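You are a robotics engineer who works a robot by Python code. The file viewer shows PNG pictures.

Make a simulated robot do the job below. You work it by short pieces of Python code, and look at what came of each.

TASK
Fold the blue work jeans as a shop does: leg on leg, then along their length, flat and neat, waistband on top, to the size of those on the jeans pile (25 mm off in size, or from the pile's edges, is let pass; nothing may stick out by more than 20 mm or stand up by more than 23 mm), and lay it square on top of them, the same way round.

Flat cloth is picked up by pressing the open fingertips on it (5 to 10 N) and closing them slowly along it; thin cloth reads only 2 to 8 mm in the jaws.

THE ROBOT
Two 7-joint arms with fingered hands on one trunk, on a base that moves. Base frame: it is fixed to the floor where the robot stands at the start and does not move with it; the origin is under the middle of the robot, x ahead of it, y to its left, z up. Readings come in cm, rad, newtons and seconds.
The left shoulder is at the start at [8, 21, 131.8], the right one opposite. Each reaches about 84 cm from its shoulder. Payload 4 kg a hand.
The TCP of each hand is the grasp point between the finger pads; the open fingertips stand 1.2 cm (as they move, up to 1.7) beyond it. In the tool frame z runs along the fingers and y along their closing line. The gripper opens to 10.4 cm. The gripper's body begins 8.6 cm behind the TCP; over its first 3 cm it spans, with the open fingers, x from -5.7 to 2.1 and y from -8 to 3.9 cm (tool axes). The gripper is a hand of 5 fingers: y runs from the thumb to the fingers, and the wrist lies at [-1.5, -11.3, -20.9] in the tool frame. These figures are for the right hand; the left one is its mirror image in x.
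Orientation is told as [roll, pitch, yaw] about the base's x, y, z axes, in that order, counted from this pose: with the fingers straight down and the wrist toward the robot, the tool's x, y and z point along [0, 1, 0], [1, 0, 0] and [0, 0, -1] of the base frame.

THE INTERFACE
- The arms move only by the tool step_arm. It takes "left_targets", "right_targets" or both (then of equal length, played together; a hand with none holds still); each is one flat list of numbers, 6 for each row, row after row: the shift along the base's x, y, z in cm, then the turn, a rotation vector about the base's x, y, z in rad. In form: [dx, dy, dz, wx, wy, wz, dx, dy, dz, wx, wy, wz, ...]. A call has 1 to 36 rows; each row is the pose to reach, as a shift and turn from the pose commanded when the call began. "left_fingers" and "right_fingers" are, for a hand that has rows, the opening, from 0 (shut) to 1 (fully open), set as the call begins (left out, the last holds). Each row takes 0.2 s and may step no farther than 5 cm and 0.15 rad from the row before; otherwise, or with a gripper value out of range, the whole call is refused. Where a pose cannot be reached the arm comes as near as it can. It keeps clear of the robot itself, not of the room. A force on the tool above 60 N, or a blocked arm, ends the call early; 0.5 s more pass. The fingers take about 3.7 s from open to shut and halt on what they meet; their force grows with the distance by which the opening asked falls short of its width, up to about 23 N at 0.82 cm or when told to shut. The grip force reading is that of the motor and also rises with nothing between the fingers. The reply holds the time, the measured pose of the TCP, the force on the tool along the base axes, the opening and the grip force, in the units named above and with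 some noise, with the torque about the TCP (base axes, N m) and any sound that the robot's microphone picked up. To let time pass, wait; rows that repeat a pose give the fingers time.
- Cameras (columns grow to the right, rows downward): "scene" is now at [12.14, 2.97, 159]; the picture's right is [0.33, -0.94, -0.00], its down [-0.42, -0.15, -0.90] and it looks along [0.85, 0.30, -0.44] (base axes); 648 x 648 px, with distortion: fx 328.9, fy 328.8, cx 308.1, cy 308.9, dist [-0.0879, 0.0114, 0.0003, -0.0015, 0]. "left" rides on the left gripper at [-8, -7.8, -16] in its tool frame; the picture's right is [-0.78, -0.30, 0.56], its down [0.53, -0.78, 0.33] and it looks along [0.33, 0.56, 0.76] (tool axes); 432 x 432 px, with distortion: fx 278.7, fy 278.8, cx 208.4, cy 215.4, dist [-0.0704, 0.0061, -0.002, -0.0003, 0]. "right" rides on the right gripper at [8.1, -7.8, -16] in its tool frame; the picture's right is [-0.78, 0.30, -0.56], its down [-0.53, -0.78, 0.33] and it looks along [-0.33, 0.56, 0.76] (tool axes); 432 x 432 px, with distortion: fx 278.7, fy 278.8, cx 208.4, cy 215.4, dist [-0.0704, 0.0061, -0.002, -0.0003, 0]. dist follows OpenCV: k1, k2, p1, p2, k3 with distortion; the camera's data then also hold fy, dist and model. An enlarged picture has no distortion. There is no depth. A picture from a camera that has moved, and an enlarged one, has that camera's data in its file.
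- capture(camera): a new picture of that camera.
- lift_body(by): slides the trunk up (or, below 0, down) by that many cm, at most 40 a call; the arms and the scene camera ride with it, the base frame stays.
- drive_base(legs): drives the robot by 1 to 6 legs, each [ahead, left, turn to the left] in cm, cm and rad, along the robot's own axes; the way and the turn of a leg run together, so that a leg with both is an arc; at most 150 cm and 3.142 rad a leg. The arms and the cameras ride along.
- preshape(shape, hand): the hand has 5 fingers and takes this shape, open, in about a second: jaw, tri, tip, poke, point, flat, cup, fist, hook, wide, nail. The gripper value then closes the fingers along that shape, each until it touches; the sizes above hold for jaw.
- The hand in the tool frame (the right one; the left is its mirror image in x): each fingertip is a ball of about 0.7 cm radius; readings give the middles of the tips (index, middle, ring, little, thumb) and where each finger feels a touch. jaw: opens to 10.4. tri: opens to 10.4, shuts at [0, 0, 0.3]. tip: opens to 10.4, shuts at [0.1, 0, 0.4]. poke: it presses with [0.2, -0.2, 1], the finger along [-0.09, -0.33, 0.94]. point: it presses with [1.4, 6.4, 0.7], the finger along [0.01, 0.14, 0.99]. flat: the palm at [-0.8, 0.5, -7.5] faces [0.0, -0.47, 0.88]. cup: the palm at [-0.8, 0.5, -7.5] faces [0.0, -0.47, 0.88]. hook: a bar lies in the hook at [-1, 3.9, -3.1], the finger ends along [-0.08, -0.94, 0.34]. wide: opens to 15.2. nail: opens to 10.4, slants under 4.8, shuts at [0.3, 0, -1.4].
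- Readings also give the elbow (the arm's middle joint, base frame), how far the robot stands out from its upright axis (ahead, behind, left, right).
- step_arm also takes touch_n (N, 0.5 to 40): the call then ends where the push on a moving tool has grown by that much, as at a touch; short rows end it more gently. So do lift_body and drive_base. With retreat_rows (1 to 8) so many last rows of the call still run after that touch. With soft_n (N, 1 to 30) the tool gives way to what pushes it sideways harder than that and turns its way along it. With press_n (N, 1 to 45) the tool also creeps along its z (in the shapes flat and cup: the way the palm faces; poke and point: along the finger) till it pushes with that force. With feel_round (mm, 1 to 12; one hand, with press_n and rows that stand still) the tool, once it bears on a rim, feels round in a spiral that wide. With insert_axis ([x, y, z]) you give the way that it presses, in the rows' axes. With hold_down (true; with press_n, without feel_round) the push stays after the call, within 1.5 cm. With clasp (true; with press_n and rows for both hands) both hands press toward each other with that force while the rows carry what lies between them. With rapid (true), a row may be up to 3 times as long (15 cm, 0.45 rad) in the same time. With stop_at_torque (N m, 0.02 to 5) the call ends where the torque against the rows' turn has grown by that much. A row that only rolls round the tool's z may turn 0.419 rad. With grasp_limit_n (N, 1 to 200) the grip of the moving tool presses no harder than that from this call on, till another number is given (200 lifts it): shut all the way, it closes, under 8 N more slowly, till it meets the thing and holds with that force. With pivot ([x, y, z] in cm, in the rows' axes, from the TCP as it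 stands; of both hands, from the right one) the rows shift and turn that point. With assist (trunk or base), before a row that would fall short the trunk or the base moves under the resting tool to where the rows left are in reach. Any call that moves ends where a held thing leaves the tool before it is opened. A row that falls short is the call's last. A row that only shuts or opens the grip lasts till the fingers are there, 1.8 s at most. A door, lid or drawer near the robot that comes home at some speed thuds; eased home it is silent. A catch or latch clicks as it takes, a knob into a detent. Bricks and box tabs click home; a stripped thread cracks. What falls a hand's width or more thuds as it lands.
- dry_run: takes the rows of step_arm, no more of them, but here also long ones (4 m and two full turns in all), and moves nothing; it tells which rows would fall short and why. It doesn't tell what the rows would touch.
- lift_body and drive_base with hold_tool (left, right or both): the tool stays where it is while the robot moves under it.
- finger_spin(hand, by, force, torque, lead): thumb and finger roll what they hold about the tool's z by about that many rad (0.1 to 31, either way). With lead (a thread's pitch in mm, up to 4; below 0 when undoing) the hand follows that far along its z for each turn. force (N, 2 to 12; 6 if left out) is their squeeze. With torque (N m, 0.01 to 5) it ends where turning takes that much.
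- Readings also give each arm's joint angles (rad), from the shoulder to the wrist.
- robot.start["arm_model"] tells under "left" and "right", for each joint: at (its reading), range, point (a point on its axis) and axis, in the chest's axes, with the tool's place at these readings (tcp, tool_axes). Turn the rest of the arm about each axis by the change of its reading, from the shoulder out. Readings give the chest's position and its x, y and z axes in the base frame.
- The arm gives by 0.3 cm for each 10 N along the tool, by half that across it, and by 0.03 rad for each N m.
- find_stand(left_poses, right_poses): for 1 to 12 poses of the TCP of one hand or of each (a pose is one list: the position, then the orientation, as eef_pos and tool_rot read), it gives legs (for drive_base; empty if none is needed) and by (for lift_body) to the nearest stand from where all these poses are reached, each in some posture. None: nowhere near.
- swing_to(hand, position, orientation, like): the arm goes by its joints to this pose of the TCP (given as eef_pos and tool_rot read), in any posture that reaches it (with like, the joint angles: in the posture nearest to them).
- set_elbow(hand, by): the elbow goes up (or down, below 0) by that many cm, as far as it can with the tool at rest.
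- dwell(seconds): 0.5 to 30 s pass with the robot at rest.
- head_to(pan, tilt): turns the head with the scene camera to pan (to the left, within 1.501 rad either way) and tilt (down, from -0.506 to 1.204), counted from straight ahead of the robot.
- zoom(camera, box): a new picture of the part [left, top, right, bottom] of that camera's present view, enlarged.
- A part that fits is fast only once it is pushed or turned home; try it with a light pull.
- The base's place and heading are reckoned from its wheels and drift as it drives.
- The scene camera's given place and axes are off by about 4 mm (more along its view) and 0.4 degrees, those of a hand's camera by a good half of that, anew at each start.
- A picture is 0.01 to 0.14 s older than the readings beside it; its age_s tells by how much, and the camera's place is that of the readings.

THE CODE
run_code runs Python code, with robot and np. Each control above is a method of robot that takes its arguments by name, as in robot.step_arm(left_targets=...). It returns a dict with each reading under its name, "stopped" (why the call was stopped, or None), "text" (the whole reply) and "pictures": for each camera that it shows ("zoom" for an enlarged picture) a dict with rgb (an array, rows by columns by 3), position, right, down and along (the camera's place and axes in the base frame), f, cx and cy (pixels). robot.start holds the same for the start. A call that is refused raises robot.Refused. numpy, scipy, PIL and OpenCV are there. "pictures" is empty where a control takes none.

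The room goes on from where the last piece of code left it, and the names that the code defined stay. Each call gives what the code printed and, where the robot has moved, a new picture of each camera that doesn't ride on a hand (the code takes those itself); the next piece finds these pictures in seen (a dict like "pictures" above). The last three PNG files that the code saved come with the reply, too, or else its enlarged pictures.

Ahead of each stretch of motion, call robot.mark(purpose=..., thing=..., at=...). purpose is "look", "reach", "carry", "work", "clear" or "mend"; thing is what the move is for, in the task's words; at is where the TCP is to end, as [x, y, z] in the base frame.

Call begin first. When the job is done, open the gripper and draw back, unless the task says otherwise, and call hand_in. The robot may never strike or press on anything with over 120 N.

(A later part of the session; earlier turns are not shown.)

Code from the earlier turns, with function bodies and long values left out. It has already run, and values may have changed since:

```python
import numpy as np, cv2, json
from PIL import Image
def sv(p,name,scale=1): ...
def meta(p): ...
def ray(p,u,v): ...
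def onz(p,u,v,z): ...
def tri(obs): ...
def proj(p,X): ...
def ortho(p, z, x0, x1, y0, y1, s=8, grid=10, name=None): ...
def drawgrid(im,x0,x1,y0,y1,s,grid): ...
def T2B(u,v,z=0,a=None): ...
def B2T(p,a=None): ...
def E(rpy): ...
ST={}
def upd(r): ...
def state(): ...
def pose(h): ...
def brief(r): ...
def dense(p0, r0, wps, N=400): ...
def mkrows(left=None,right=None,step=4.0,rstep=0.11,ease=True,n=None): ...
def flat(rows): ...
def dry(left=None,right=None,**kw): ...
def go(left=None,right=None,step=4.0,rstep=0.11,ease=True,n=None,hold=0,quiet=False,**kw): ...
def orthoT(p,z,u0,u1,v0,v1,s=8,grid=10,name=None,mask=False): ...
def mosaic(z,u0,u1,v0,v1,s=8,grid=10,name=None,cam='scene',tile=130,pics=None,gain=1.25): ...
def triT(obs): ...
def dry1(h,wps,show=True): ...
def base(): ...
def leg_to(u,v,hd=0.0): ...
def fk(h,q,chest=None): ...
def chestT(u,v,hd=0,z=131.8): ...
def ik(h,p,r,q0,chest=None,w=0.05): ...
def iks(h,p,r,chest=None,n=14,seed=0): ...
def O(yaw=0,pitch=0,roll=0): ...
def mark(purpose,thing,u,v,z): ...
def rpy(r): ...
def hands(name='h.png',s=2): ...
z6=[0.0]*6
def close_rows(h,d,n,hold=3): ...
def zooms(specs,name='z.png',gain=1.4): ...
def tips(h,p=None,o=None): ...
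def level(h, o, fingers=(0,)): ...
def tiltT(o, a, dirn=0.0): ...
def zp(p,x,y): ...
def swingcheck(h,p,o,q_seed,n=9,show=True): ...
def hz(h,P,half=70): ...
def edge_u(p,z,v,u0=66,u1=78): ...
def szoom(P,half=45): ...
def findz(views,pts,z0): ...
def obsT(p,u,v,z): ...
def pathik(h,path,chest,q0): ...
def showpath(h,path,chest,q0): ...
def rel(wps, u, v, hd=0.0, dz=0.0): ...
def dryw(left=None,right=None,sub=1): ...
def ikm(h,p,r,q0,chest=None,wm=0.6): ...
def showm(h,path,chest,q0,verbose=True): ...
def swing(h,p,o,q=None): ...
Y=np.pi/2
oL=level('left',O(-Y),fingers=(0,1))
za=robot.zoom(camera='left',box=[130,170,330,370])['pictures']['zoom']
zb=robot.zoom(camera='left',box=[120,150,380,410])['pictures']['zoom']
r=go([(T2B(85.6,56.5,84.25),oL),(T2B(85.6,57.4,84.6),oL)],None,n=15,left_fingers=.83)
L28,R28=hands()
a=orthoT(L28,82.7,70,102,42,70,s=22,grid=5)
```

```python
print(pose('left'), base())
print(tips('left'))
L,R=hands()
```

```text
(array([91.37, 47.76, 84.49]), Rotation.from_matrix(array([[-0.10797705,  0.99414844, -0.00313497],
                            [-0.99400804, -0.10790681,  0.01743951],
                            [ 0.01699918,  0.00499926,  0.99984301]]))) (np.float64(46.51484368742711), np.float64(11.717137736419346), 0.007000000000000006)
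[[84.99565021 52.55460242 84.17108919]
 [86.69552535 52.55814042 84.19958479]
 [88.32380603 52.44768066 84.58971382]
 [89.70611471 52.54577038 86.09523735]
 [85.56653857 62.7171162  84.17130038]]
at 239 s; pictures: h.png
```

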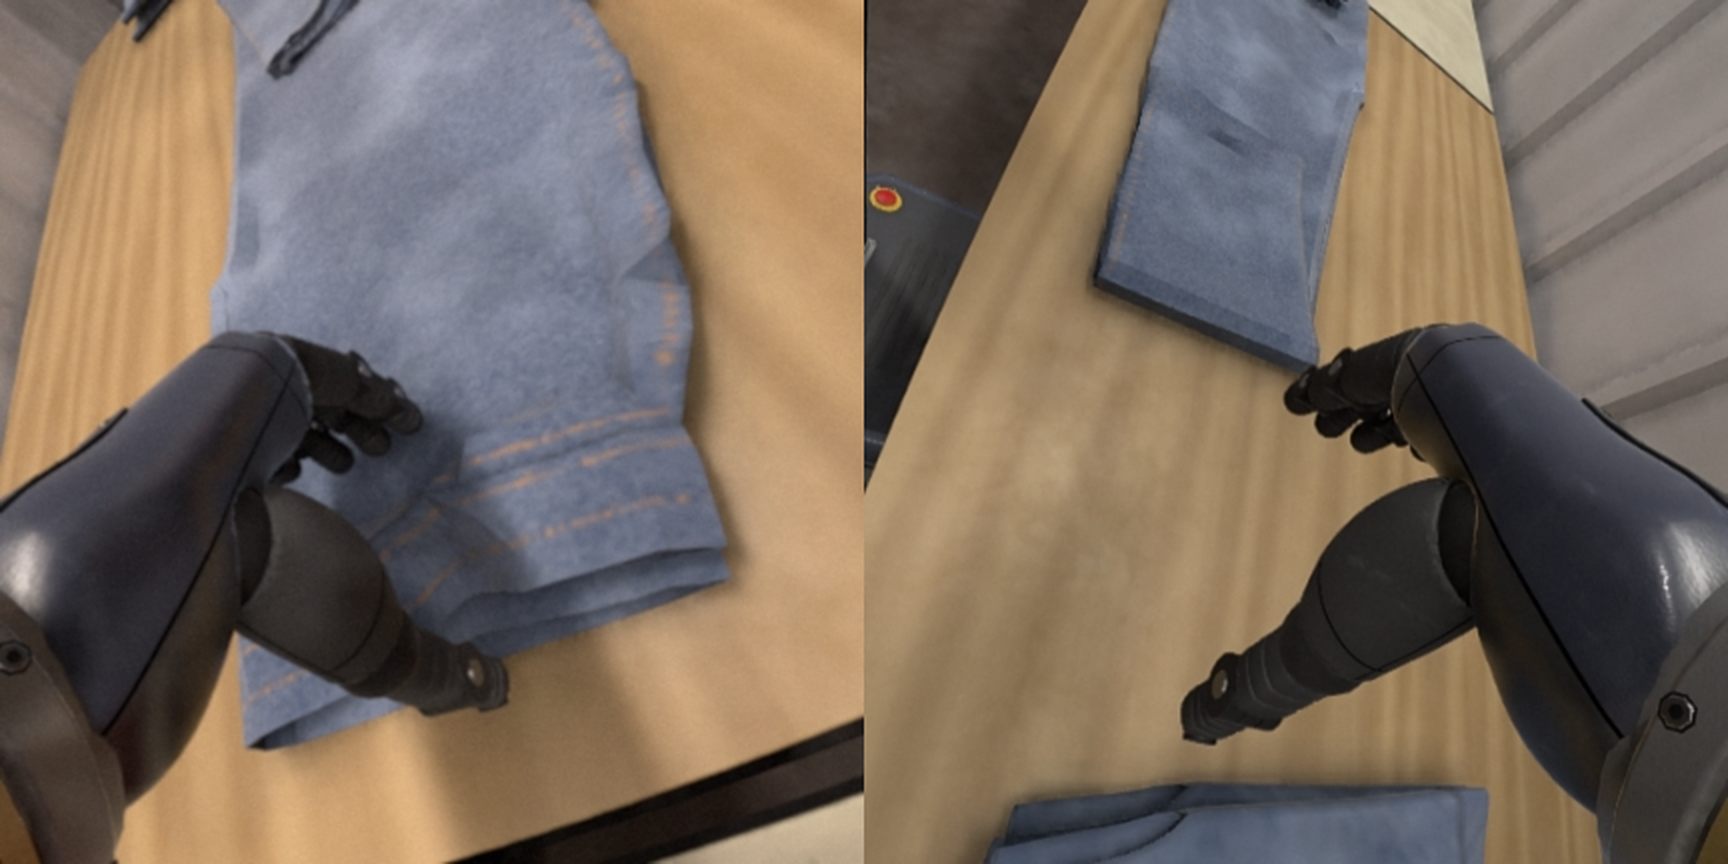

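```python
print(B2T(pose('left')[0]), B2T(pose('right')[0]))
print(ST.keys())
print({k:v for k,v in ST.items() if k not in ('pictures','text')})
im=mosaic(82.6,55,110,-25,70,s=12,name='m.png')
```

```text
[85.57475702 57.50178659 84.49      ] [ 73.95110959 -36.019471   103.98      ]
dict_keys(['stopped', 'clock', 'left_eef_pos', 'left_tool_rot', 'left_ft_force', 'left_moment', 'left_opening', 'left_grasp_force', 'left_shape', 'left_fingertips', 'left_joint angles', 'left_elbow', 'right_eef_pos', 'right_tool_rot', 'right_ft_force', 'right_moment', 'right_opening', 'right_grasp_force', 'right_shape', 'right_fingertips', 'right_joint angles', 'right_elbow', 'trunk travel left (down, up)', 'robot x, y, heading', 'stands out', 'chest position', 'chest axes', 'head pan, tilt', 'arm_model', 'taken', "left joints allow a turn about the tool's z of", "right joints allow a turn about the tool's z of", 'stopped in row 11 (left hand)', 'left_mean force', 'right_mean force', 'stopped in row 9 (right hand)', 'stopped in row 8 (left hand)', 'stopped in row 7 (right hand)', 'right_still pressing with', 'stopped in row 8 (right hand)', 'stopped in row 9 (left hand)'])
{'stopped': None, 'clock': 233.9, 'left_eef_pos': [91.37, 47.76, 84.49], 'left_tool_rot': [0.005, -0.017, -1.679], 'left_ft_force': [0.9, -1.6, -0.9], 'left_moment': [0.16, 0.11, -0.08], 'left_opening': 8.72, 'left_grasp_force': 0.1, 'left_shape': 'jaw', 'left_fingertips': [[-0.59, 4.94, 0.4], [1.11, 4.94, 0.38], [2.74, 5.06, 0.0], [4.13, 4.99, -1.5], [0.0, -5.22, 0.23]], 'left_joint angles': [1.208, 1.04, -1.571, 0.653, 1.808, -1.513, -2.203], 'left_elbow': [67.4, 50.8, 116.7], 'right_eef_pos': [69.55, -43.92, 103.98], 'right_tool_rot': [0.0, 0.002, 1.194], 'right_ft_force': [-2.2, -1.0, 1.3], 'right_moment': [0.17, -0.35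, -0.21], 'right_opening': 9.69, 'right_grasp_force': 0.1, 'right_shape': 'jaw', 'right_fingertips': [[0.61, 5.94, 0.27], [-1.05, 5.97, 0.37], [-2.66, 5.95, 0.0], [-4.33, 5.68, -1.94], [-0.04, -5.99, 0.15]], 'right_joint angles': [1.822, 1.628, -1.892, 1.428, 2.325, -1.41, -1.874], 'right_elbow': [40.9, -42.4, 134.3], 'trunk travel left (down, up)': [-69.4, 14.6], 'robot x, y, heading': [47.52, 6.54, -0.103], 'stands out': [46.0, 27.0, 63.0, 65.0], 'chest position': [47.56, 6.67, 131.92], 'chest axes': [[0.9945, -0.1043, -0.0015], [0.1043, 0.9945, 0.0001], [0.0015, -0.0003, 1.0]], 'head pan, tilt': [0.002, 1.15], 'arm_model': {'left': {'at': [-0.81978, 0.78121, 0.99536, 1.98671, -0.49009, -1.71391, -0.49934], 'range': [[-1.8675, 1.8675], [-1.15192, 2.16421], [-2.56563, 2.56563], [0.03491, 2.56563], [-2.86234, 2.86234], [-2.00713, 2.00713], [-3.00197, 3.00197]], 'point': [[7.67, 21.12, 7.01], [7.68, 21.11, 0.01], [12.02, 16.47, -6.37], [20.39, 5.07, -22.02], [24.63, 10.33, -14.9], [37.0, 19.99, -1.88], [41.23, 19.99, -7.45]], 'axis': [[-0.0024, 0.0008, 1.0], [-0.731, -0.6824, -0.0012], [-0.4821, 0.5153, 0.7085], [0.0073, -0.8063, 0.5914], [-0.6065, -0.4738, -0.6385], [0.3807, -0.8781, 0.2899], [-0.6043, 0.0011, 0.7968]], 'slides': [False, False, False, False, False, False, False], 'tcp': [48.41, 18.47, -22.76], 'tool_axes': [[0.001, 1.0, -0.0007], [1.0, -0.0009, 0.0031], [0.0031, -0.0007, -1.0]]}, 'right': {'at': [0.92747, 1.02852, -1.09101, 2.03854, 0.73496, -1.7188, 0.67282], 'range': [[-1.8675, 1.8675], [-1.15192, 2.16421], [-2.56563, 2.56563], [0.03491, 2.56563], [-2.86234, 2.86234], [-2.00713, 2.00713], [-3.00197, 3.00197]], 'point': [[7.67, -20.88, 7.05], [7.68, -20.89, 0.05], [12.32, -27.06, -4.58], [21.43, -42.14, -16.18], [24.81, -35.33, -9.99], [35.58, -22.8, 1.97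], [39.82, -22.8, -3.6]], 'axis': [[0.0024, -0.0008, -1.0], [-0.8001, -0.5999, -0.0014], [0.515, -0.6857, -0.5143], [-0.0965, -0.6425, 0.7601], [0.528, 0.6144, 0.5863], [0.4943, -0.7837, 0.3761], [0.6052, -0.0004, -0.7961]], 'slides': [False, False, False, False, False, False, False], 'tcp': [47.02, -21.3, -18.9], 'tool_axes': [[0.0023, 1.0, 0.0013], [1.0, -0.0023, 0.0043], [0.0043, 0.0013, -1.0]]}}, 'taken': '', "left joints allow a turn about the tool's z of": [1.047, -1.571], "right joints allow a turn about the tool's z of": [0.175, -1.745], 'stopped in row 11 (left hand)': "the force on the tool changed by as much as was asked; the commanded pose now lies on the row's line, as far along as the tool got", 'left_mean force': [1.67, 2.55, 7.0], 'right_mean force': [-1.93, -0.83, 0.87], 'stopped in row 9 (right hand)': "the force on the tool changed by as much as was asked; the commanded pose now lies on the row's line, as far along as the tool got", 'stopped in row 8 (left hand)': "the force on the tool changed by as much as was asked; the commanded pose now lies on the row's line, as far along as the tool got", 'stopped in row 7 (right hand)': "the force on the tool changed by as much as was asked; the commanded pose now lies on the row's line, as far along as the tool got", 'right_still pressing with': 13, 'stopped in row 8 (right hand)': "the force on the tool changed by as much as was asked; the commanded pose now lies on the row's line, as far along as the tool got", 'stopped in row 9 (left hand)': "the force on the tool changed by as much as was asked; the commanded pose now lies on the row's line, as far along as the tool got"}
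at 242 s; pictures: m.png
```

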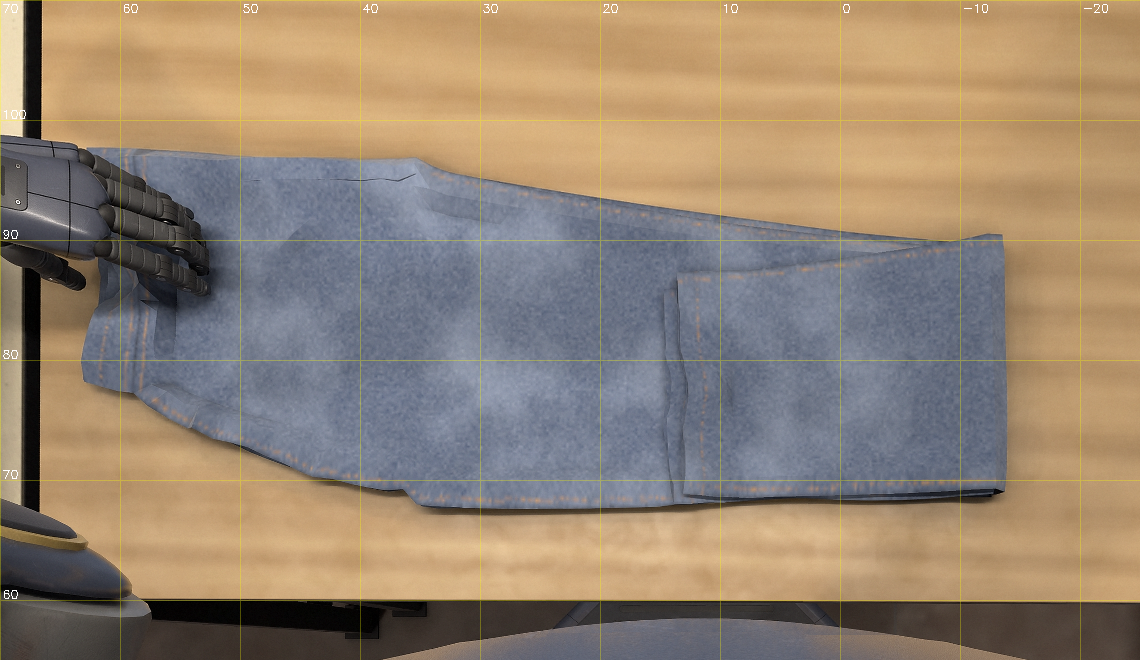

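```python
mark('mend','blue work jeans, waistband',85.6,53.0,83.4)
p,o=pose('left')
r=go(left=[(T2B(85.57,56.65,84.1),oL),(T2B(85.57,56.6,82.6),oL)],step=0.45,ease=False,touch_n=5)
print(tips('left').round(2))
L=robot.capture(camera='left')['pictures']['left']
zooms([hz('left',T2B(85.6,60,83),80)])
```

```text
t 244.2 stopped: stopped in row 6 (left hand): the force on the tool changed by as much as was asked; the commanded pose now lies on the row's line, as far along as the tool got
  left T [85.61 56.59 83.54] rot [0.005, -0.028, -1.679] F [1.2, 0.3, 1.5] open 8.75 grip 0.0 elb [ 62.  57. 116.]
  right T [ 73.96 -36.03 103.97] rot [0.0, 0.002, 1.194] F [-2.6, -0.9, 1.3] open 9.69 grip 0.0 elb [ 45. -38. 134.]
  | left joints allow a turn about the tool's z of: [1.047, -1.396]
  | stopped in row 6 (left hand): the force on the tool changed by as much as was asked; the commanded pose now lies on the row's line, as far along as the tool got
[[85.03 51.64 83.28]
 [86.73 51.64 83.3 ]
 [88.35 51.54 83.7 ]
 [89.74 51.65 85.2 ]
 [85.6  61.8  83.16]]
at 245 s; pictures: scene, z.png
```

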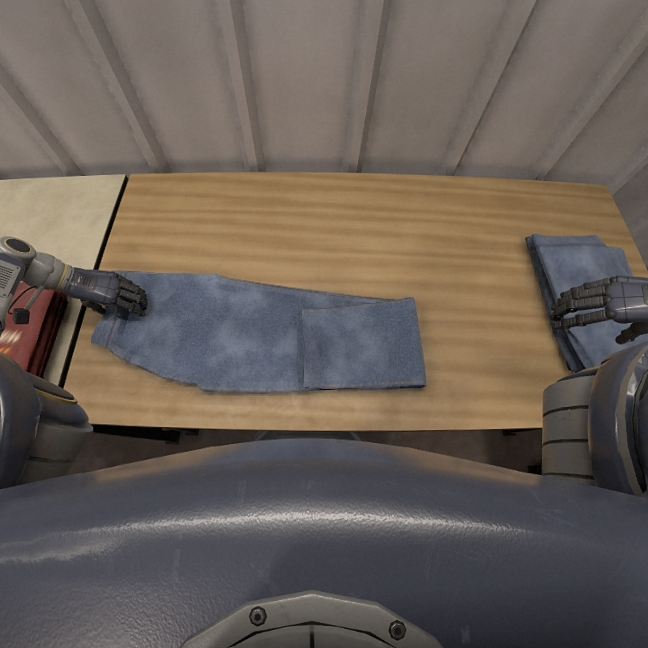

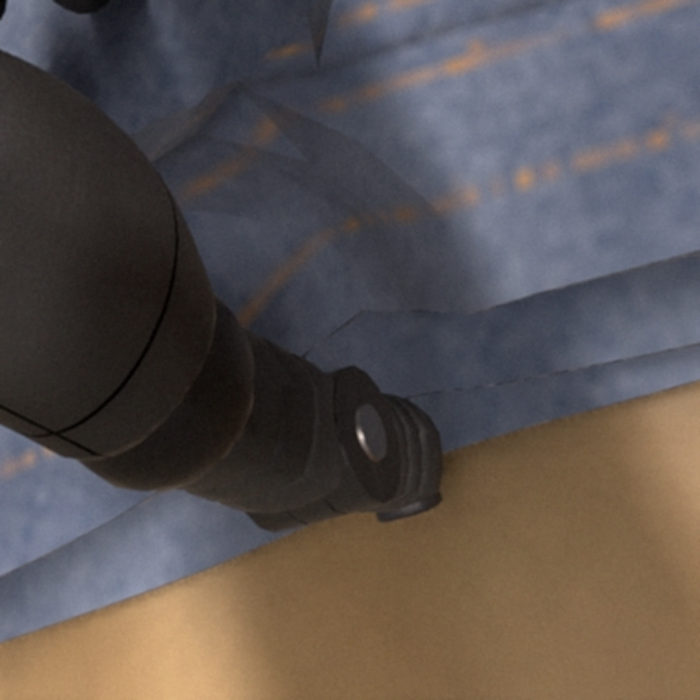

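```python
p,o=pose('left')
o2=O(-Y,-0.06,0.005)
r=go(left=[(p,o2)],n=2,hold=4,press_n=8,ease=False)
print(tips('left').round(2))
print([l for l in r['text'].split('\n') if 'left' in l and ('touch' in l or 'feel' in l)])
zooms([hz('left',T2B(85.6,60,83),80)])
```

```text
t 248.3 stopped: None
  left T [85.65 56.63 83.4 ] rot [0.005, -0.051, -1.683] F [-1.5, -0.1, 9.0] open 8.42 grip 0.0 elb [ 62.  57. 116.]
  right T [ 73.92 -36.08 103.96] rot [0.0, 0.0, 1.194] F [-2.3, -0.9, 1.3] open 9.69 grip 0.0 elb [ 45. -38. 134.]
  | left joints allow a turn about the tool's z of: [0.873, -1.571]
[[85.07 51.52 83.29]
 [86.74 51.52 83.27]
 [88.38 51.58 83.67]
 [89.76 51.72 85.17]
 [85.67 61.83 82.83]]
[]
at 249 s; pictures: scene, z.png
```

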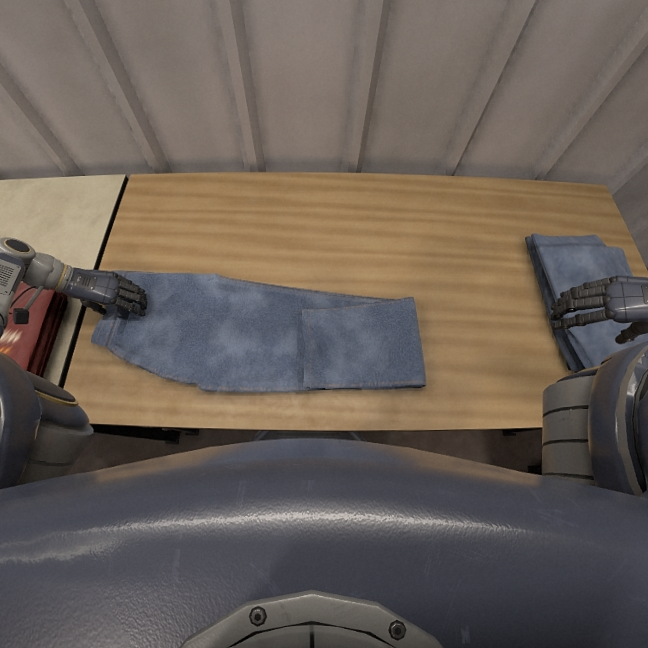

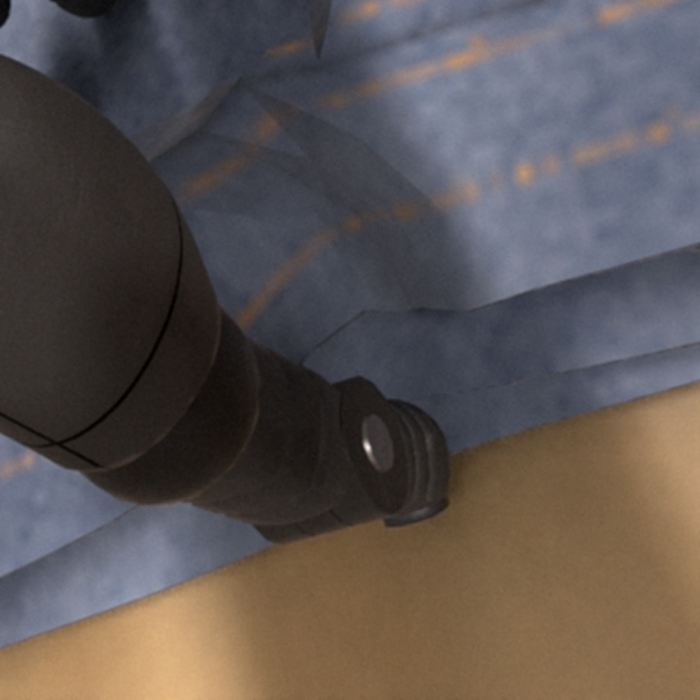

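```python
mark('work','blue work jeans, waistband',85.6,52.8,83.5)
rows=close_rows('left',3.8,14,4)
p,o=pose('left')
w=(O(-Y,-0.14,0.005)*O(-Y,-0.055,0.005).inv()).as_rotvec()
s=np.r_[np.linspace(0,1,15)[1:],np.ones(4)]
rows[:,3:]=np.outer(s**1.7,w)
r=upd(robot.step_arm(**flat({'left_targets':rows}),left_fingers=0.0,press_n=8,grasp_limit_n=12));brief(r)
print(tips('left').round(2))
L,R=hands()
```

```text
t 252.8 stopped: None
  left T [85.63 52.79 83.58] rot [0.007, -0.138, -1.69] F [1.1, 0.7, 5.4] open 1.19 grip 12.1 elb [ 61.  56. 115.]
  right T [ 73.95 -36.06 103.97] rot [0.0, 0.0, 1.192] F [-2.3, -0.9, 1.3] open 9.69 grip 0.0 elb [ 45. -38. 134.]
  | left joints allow a turn about the tool's z of: [1.047, -1.571]
[[85.07 53.01 83.36]
 [86.73 52.78 83.29]
 [88.34 52.74 83.47]
 [89.84 48.76 85.38]
 [85.63 55.36 83.06]]
at 253 s; pictures: scene, h.png
```

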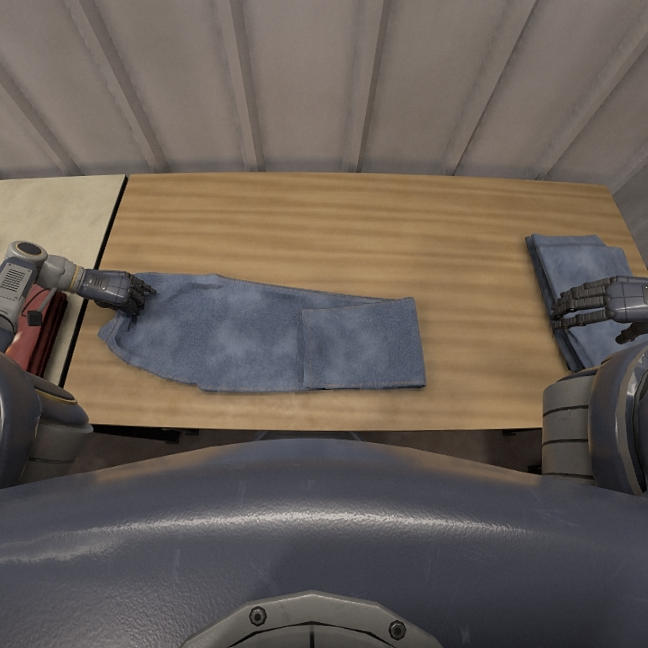

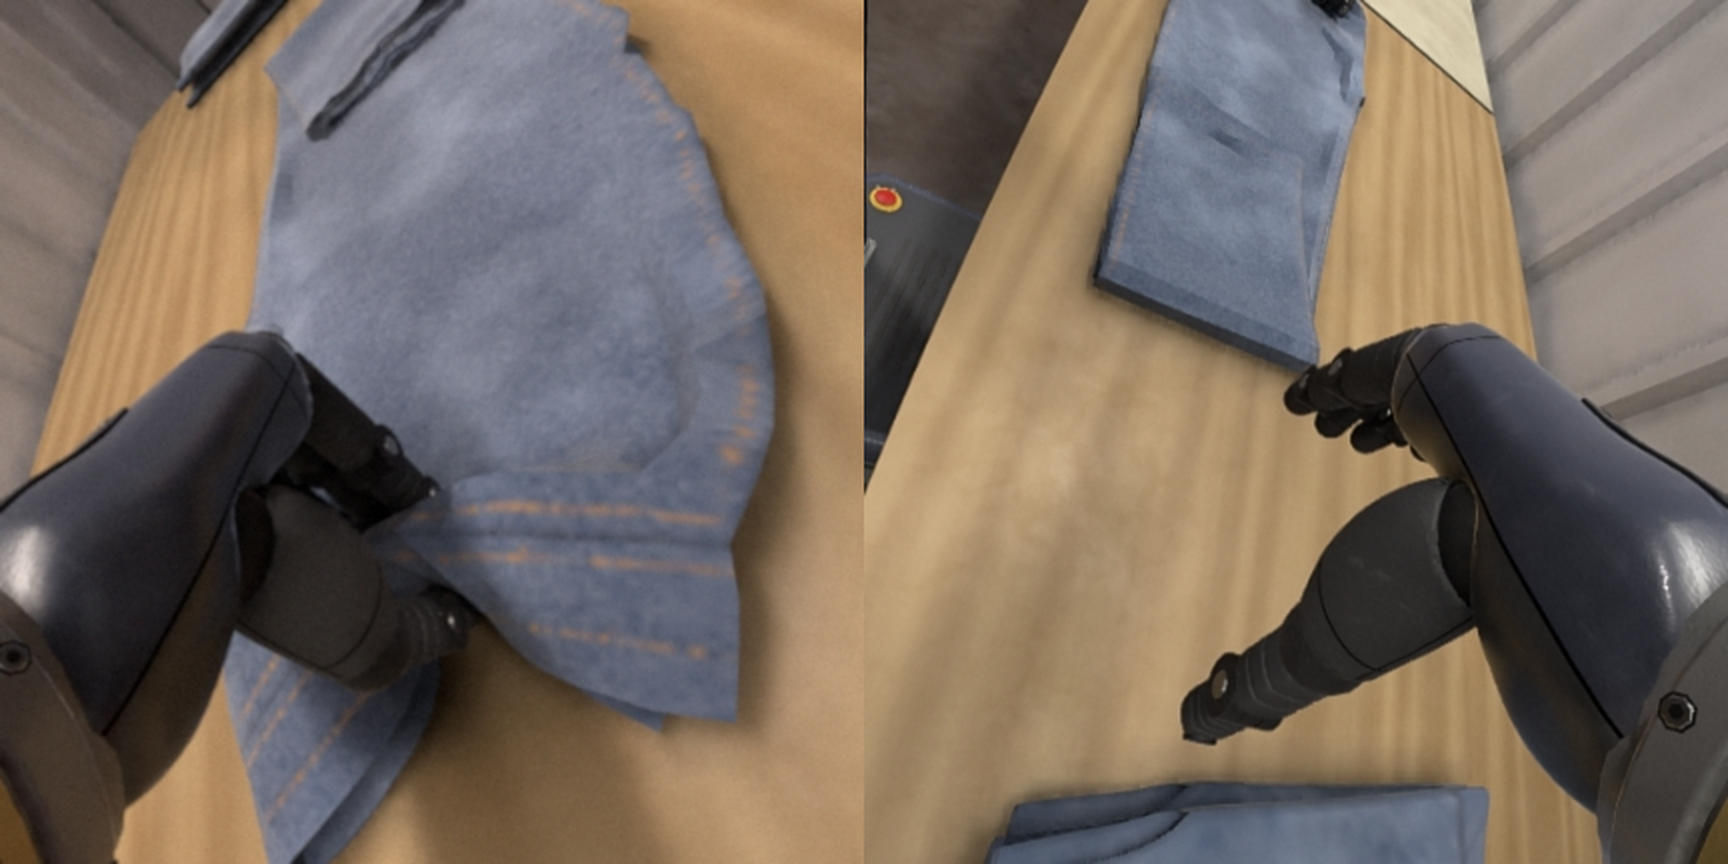

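```python
mark('work','blue work jeans, waist third',85.6,-6,88.5)
r=go(left=[(T2B(85.6,52.3,86.5),O(-Y,-0.08)),(T2B(85.6,49.5,91.5),O(-Y,0.03))],step=1.6)
print(tips('left').round(2))
L,R=hands()
ps=[szoom(T2B(86,52,87),55)]
Image.fromarray(np.clip(cv2.resize(np.asarray(ps[0]['rgb']).astype(np.uint8),(800,800))*1.4,0,255).astype(np.uint8)).save('z.png')
```

```text
t 255.1 stopped: None
  left T [85.59 49.45 91.35] rot [-0.005, 0.024, -1.677] F [1.0, -0.8, -2.9] open 0.81 grip 12.1 elb [ 57.  59. 117.]
  right T [ 73.95 -36.03 104.  ] rot [0.0, 0.002, 1.194] F [-2.3, -0.6, 2.3] open 9.69 grip 0.0 elb [ 45. -38. 134.]
  | left joints allow a turn about the tool's z of: [1.745, -3.316]
[[85.06 49.58 91.09]
 [86.6  49.63 91.11]
 [88.33 49.54 91.29]
 [89.92 45.33 92.43]
 [85.67 51.71 91.16]]
at 256 s; pictures: scene, h.png, z.png
```

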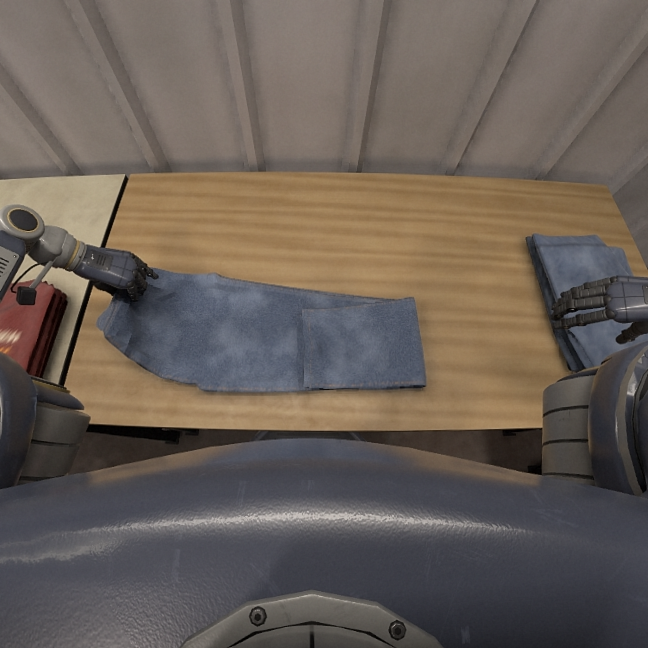

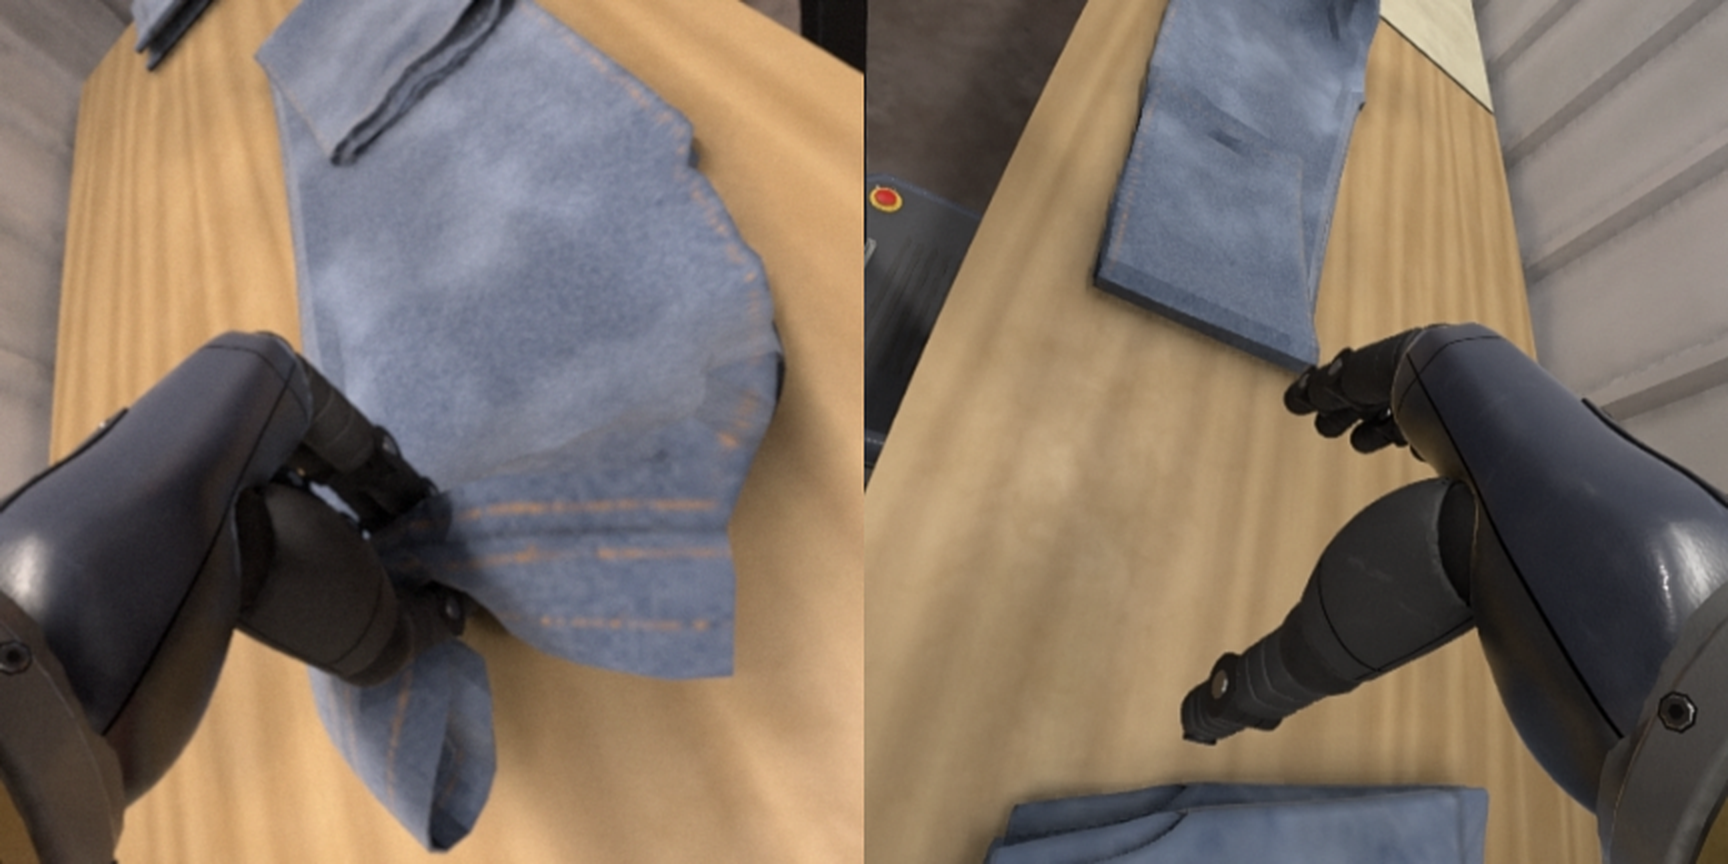

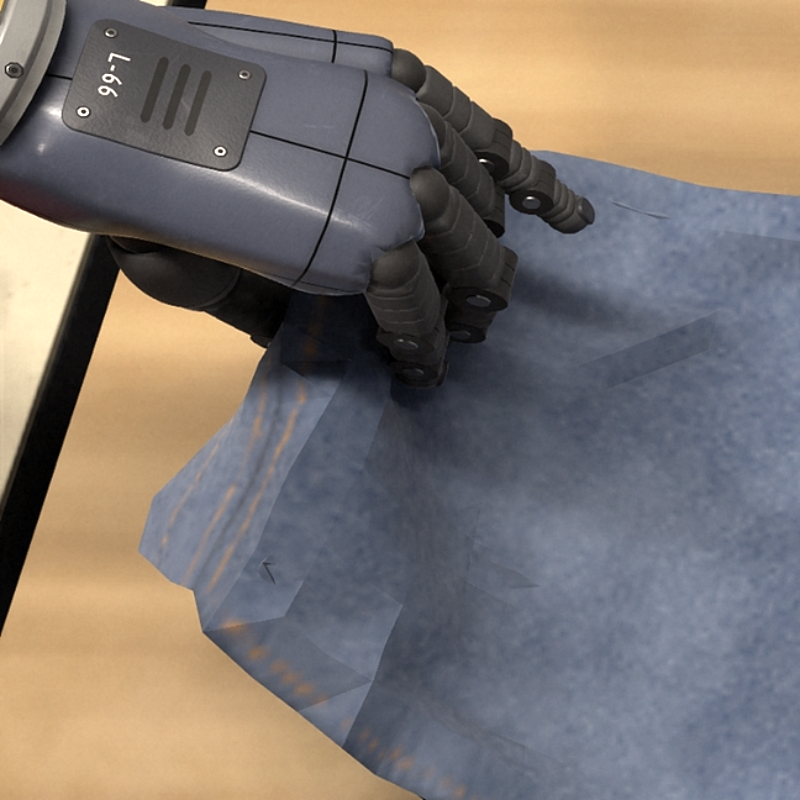

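```python
zooms([('left',[130,250,330,432]),('right',[190,0,290,100])])
W=[(T2B(85.6,43,98),O(-Y,0.15)),(T2B(85.6,34,106),O(-Y,0.35)),(T2B(85.6,24,110),O(-Y,0.6)),(T2B(85.6,12,106.5),O(-Y,0.85)),(T2B(85.6,3,98),O(-Y,1.1)),(T2B(85.6,-4,88.5),O(-Y,1.25))]
print(dryw(left=W))
for bv in (0,-4,-8,-12):
    print(bv,dryw(left=rel(W[2:],46.5,bv)))
```

```text
left hand would fall short: row 6 (row 6: joint 4 at its end (1 is at the shoulder); short by 7.7 cm and 0.105 rad; no clear posture reaches the last pose from here; it does with the base 0.0 cm ahead and -10.0 to the left and the trunk moved by -15.0; with assist the robot looks for a place from which the rows are in reach)
0 every row is in reach
-4 every row is in reach
-8 every row is in reach
-12 every row is in reach
at 260 s; pictures: scene, z.png
```

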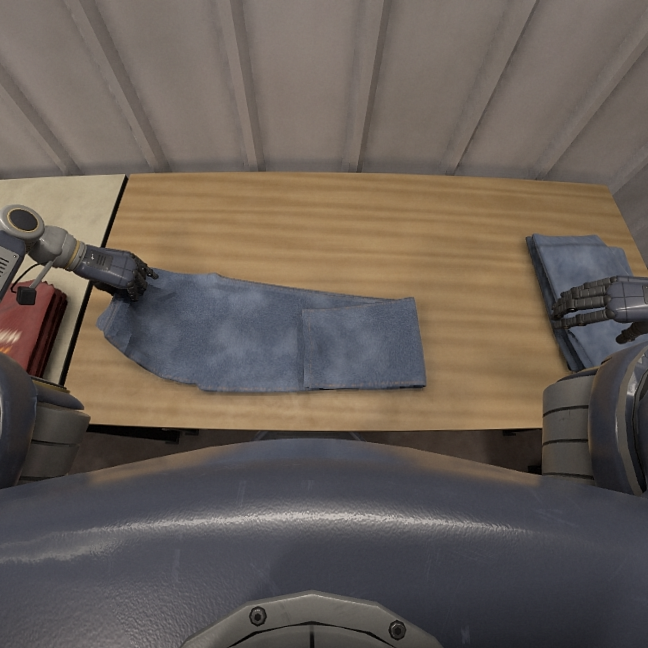

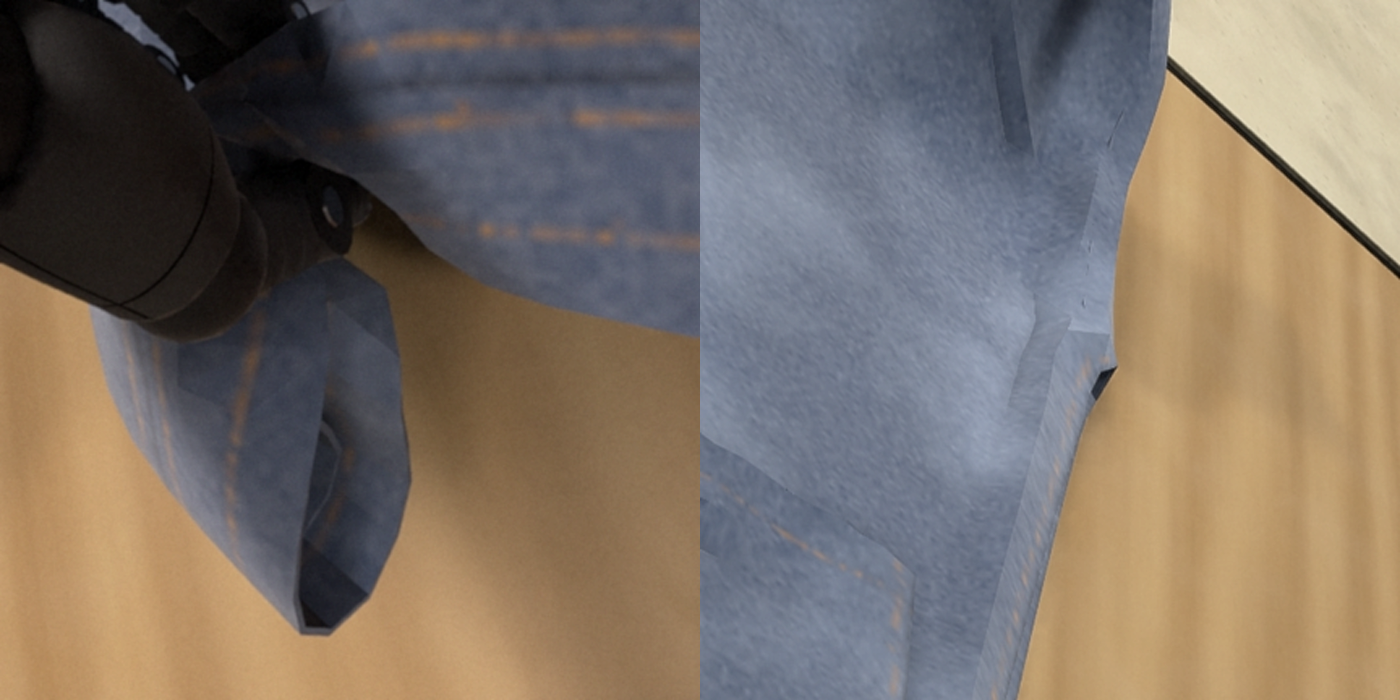

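```python
W1=[(T2B(85.6,43,98.5),O(-Y,0.2)),(T2B(85.6,38.5,103),O(-Y,0.35)),(T2B(85.6,34,105.5),O(-Y,0.5))]
r=go(left=W1,step=2.6)
p=robot.capture(camera='scene')['pictures']['scene']
L,R=hands()
```

```text
t 264.5 stopped: None
  left T [ 85.6   34.06 105.44] rot [0.002, 0.501, -1.677] F [0.2, -0.1, -3.5] open 0.78 grip 11.8 elb [ 69.  58. 127.]
  right T [ 73.94 -36.06 103.97] rot [0.0, 0.002, 1.194] F [-2.3, -0.5, 2.0] open 9.69 grip 0.0 elb [ 45. -38. 134.]
  | left joints allow a turn about the tool's z of: [2.793, -1.745]
at 265 s; pictures: scene, h.png
```

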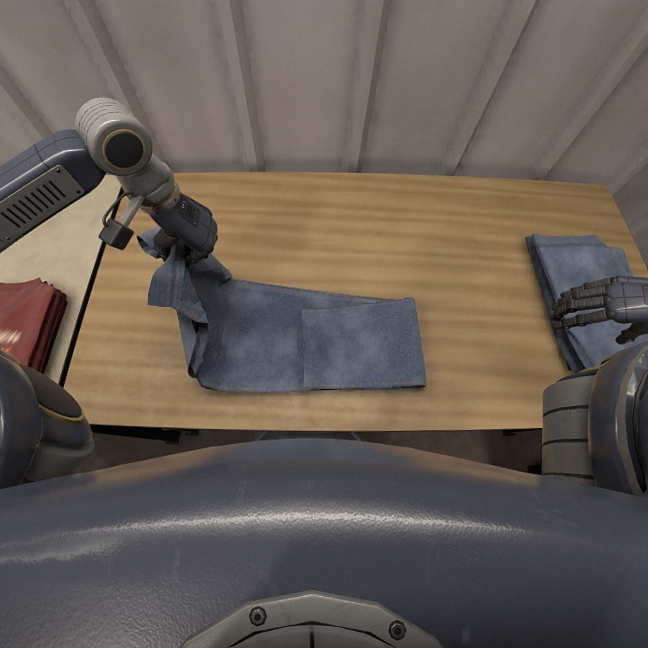

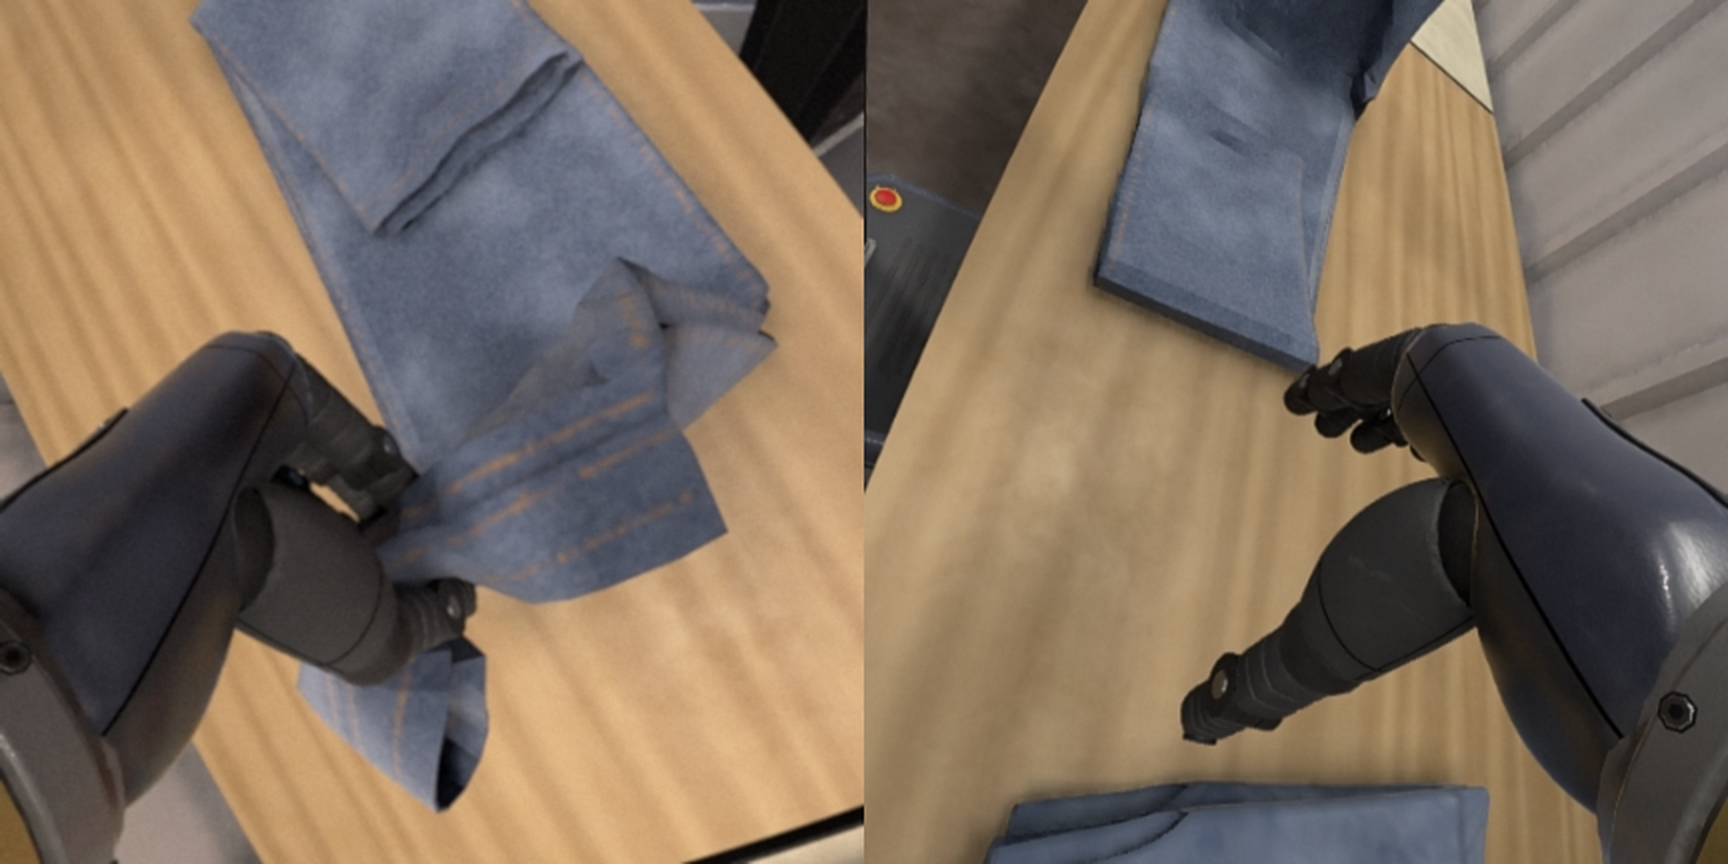

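```python
zooms([('scene',[120,220,300,400]),('right',[170,0,310,140])],gain=1.5)
```

```text
at 267 s; pictures: z.png
```

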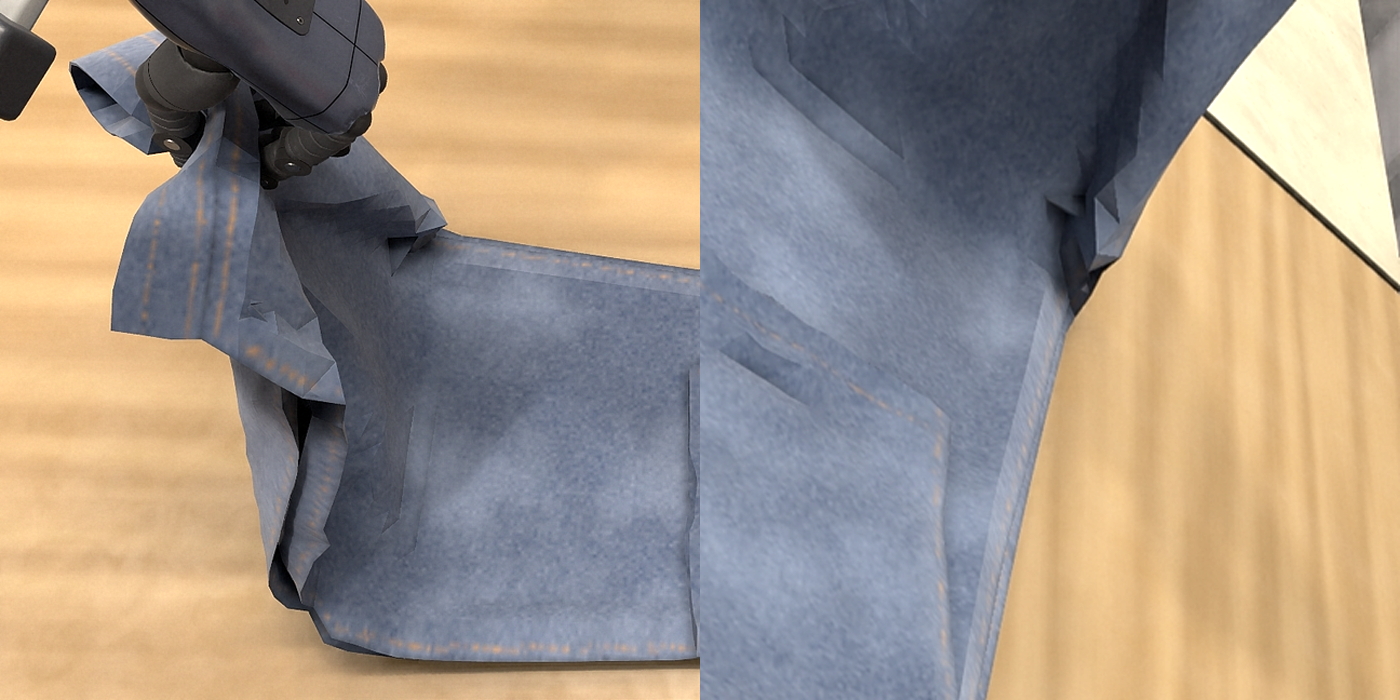

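```python
r=upd(robot.drive_base(legs=[leg_to(46.5,-7.0,0.007)]));brief(r);print(base())
pl=B2T(pose('left')[0])
W2=[(T2B(85.6,9,102.5),O(-Y,0.8)),(T2B(85.6,3,97.5),O(-Y,1.05)),(T2B(85.6,-1,93),O(-Y,1.2))]
print(dryw(left=W2+[(T2B(85.6,-5,88.5),O(-Y,1.25)),(T2B(85.6,-14,90.5),O(-Y,1.25))]))
zooms([('scene',[140,200,380,440])],gain=1.5)
```

```text
t 272.7 stopped: None
  left T [ 85.5   15.34 105.46] rot [0.002, 0.503, -1.676] F [0.6, 0.7, -3.2] open 0.78 grip 12.0 elb [ 69.  40. 127.]
  right T [ 73.98 -54.82 103.91] rot [0.002, 0.0, 1.194] F [-0.9, 0.7, 1.1] open 9.69 grip 0.0 elb [ 45. -56. 134.]
(np.float64(45.78340402798671), np.float64(-7.348388640384357), 0.007000000000000006)
every row is in reach
at 273 s; pictures: scene, z.png
```

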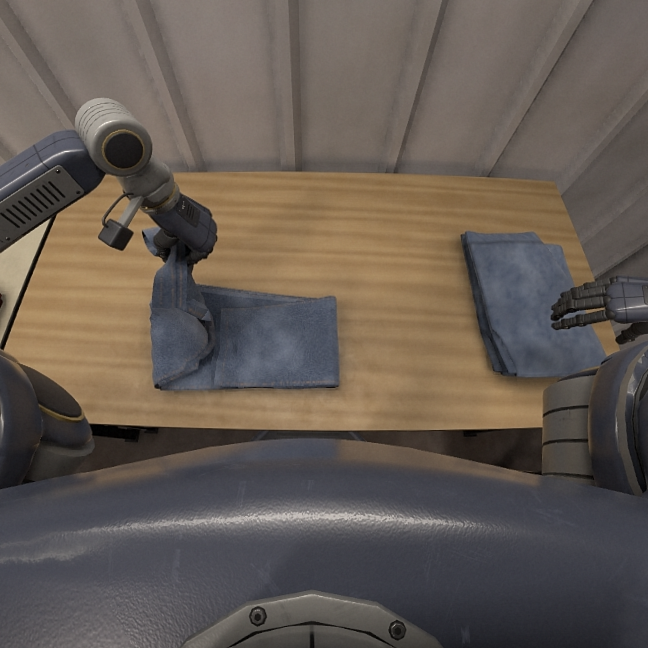

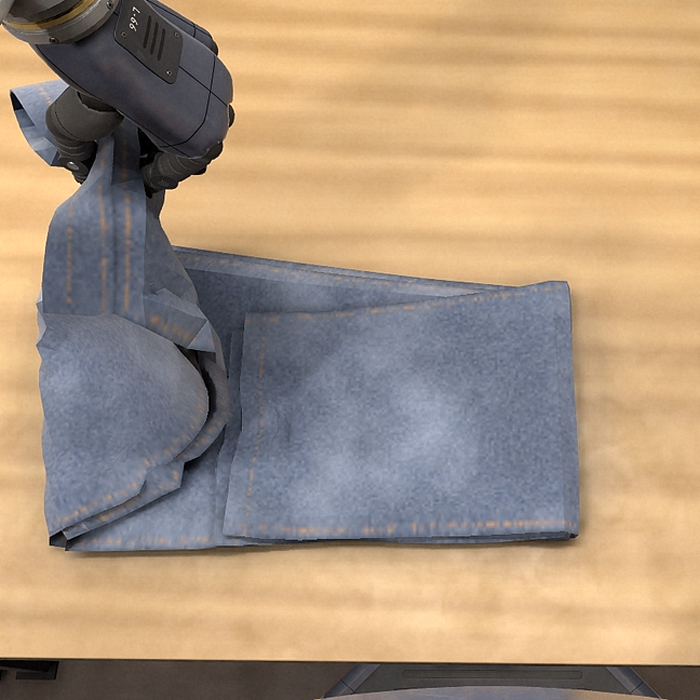

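```python
r=go(left=W2,step=2.4)
ps=mosaic(83.5,58,105,-25,40,s=16,name='m.png')
L,R=hands()
```

```text
t 278.3 stopped: None
  left T [85.57 -0.97 93.01] rot [0.0, 1.199, -1.681] F [-1.0, -0.5, -2.2] open 0.78 grip 11.9 elb [ 83.  11. 123.]
  right T [ 74.   -54.75 103.94] rot [0.0, 0.0, 1.194] F [0.5, -0.1, -0.1] open 9.69 grip 0.1 elb [ 45. -56. 134.]
  | left joints allow a turn about the tool's z of: [0.873, -1.92]
at 281 s; pictures: scene, m.png, h.png
```

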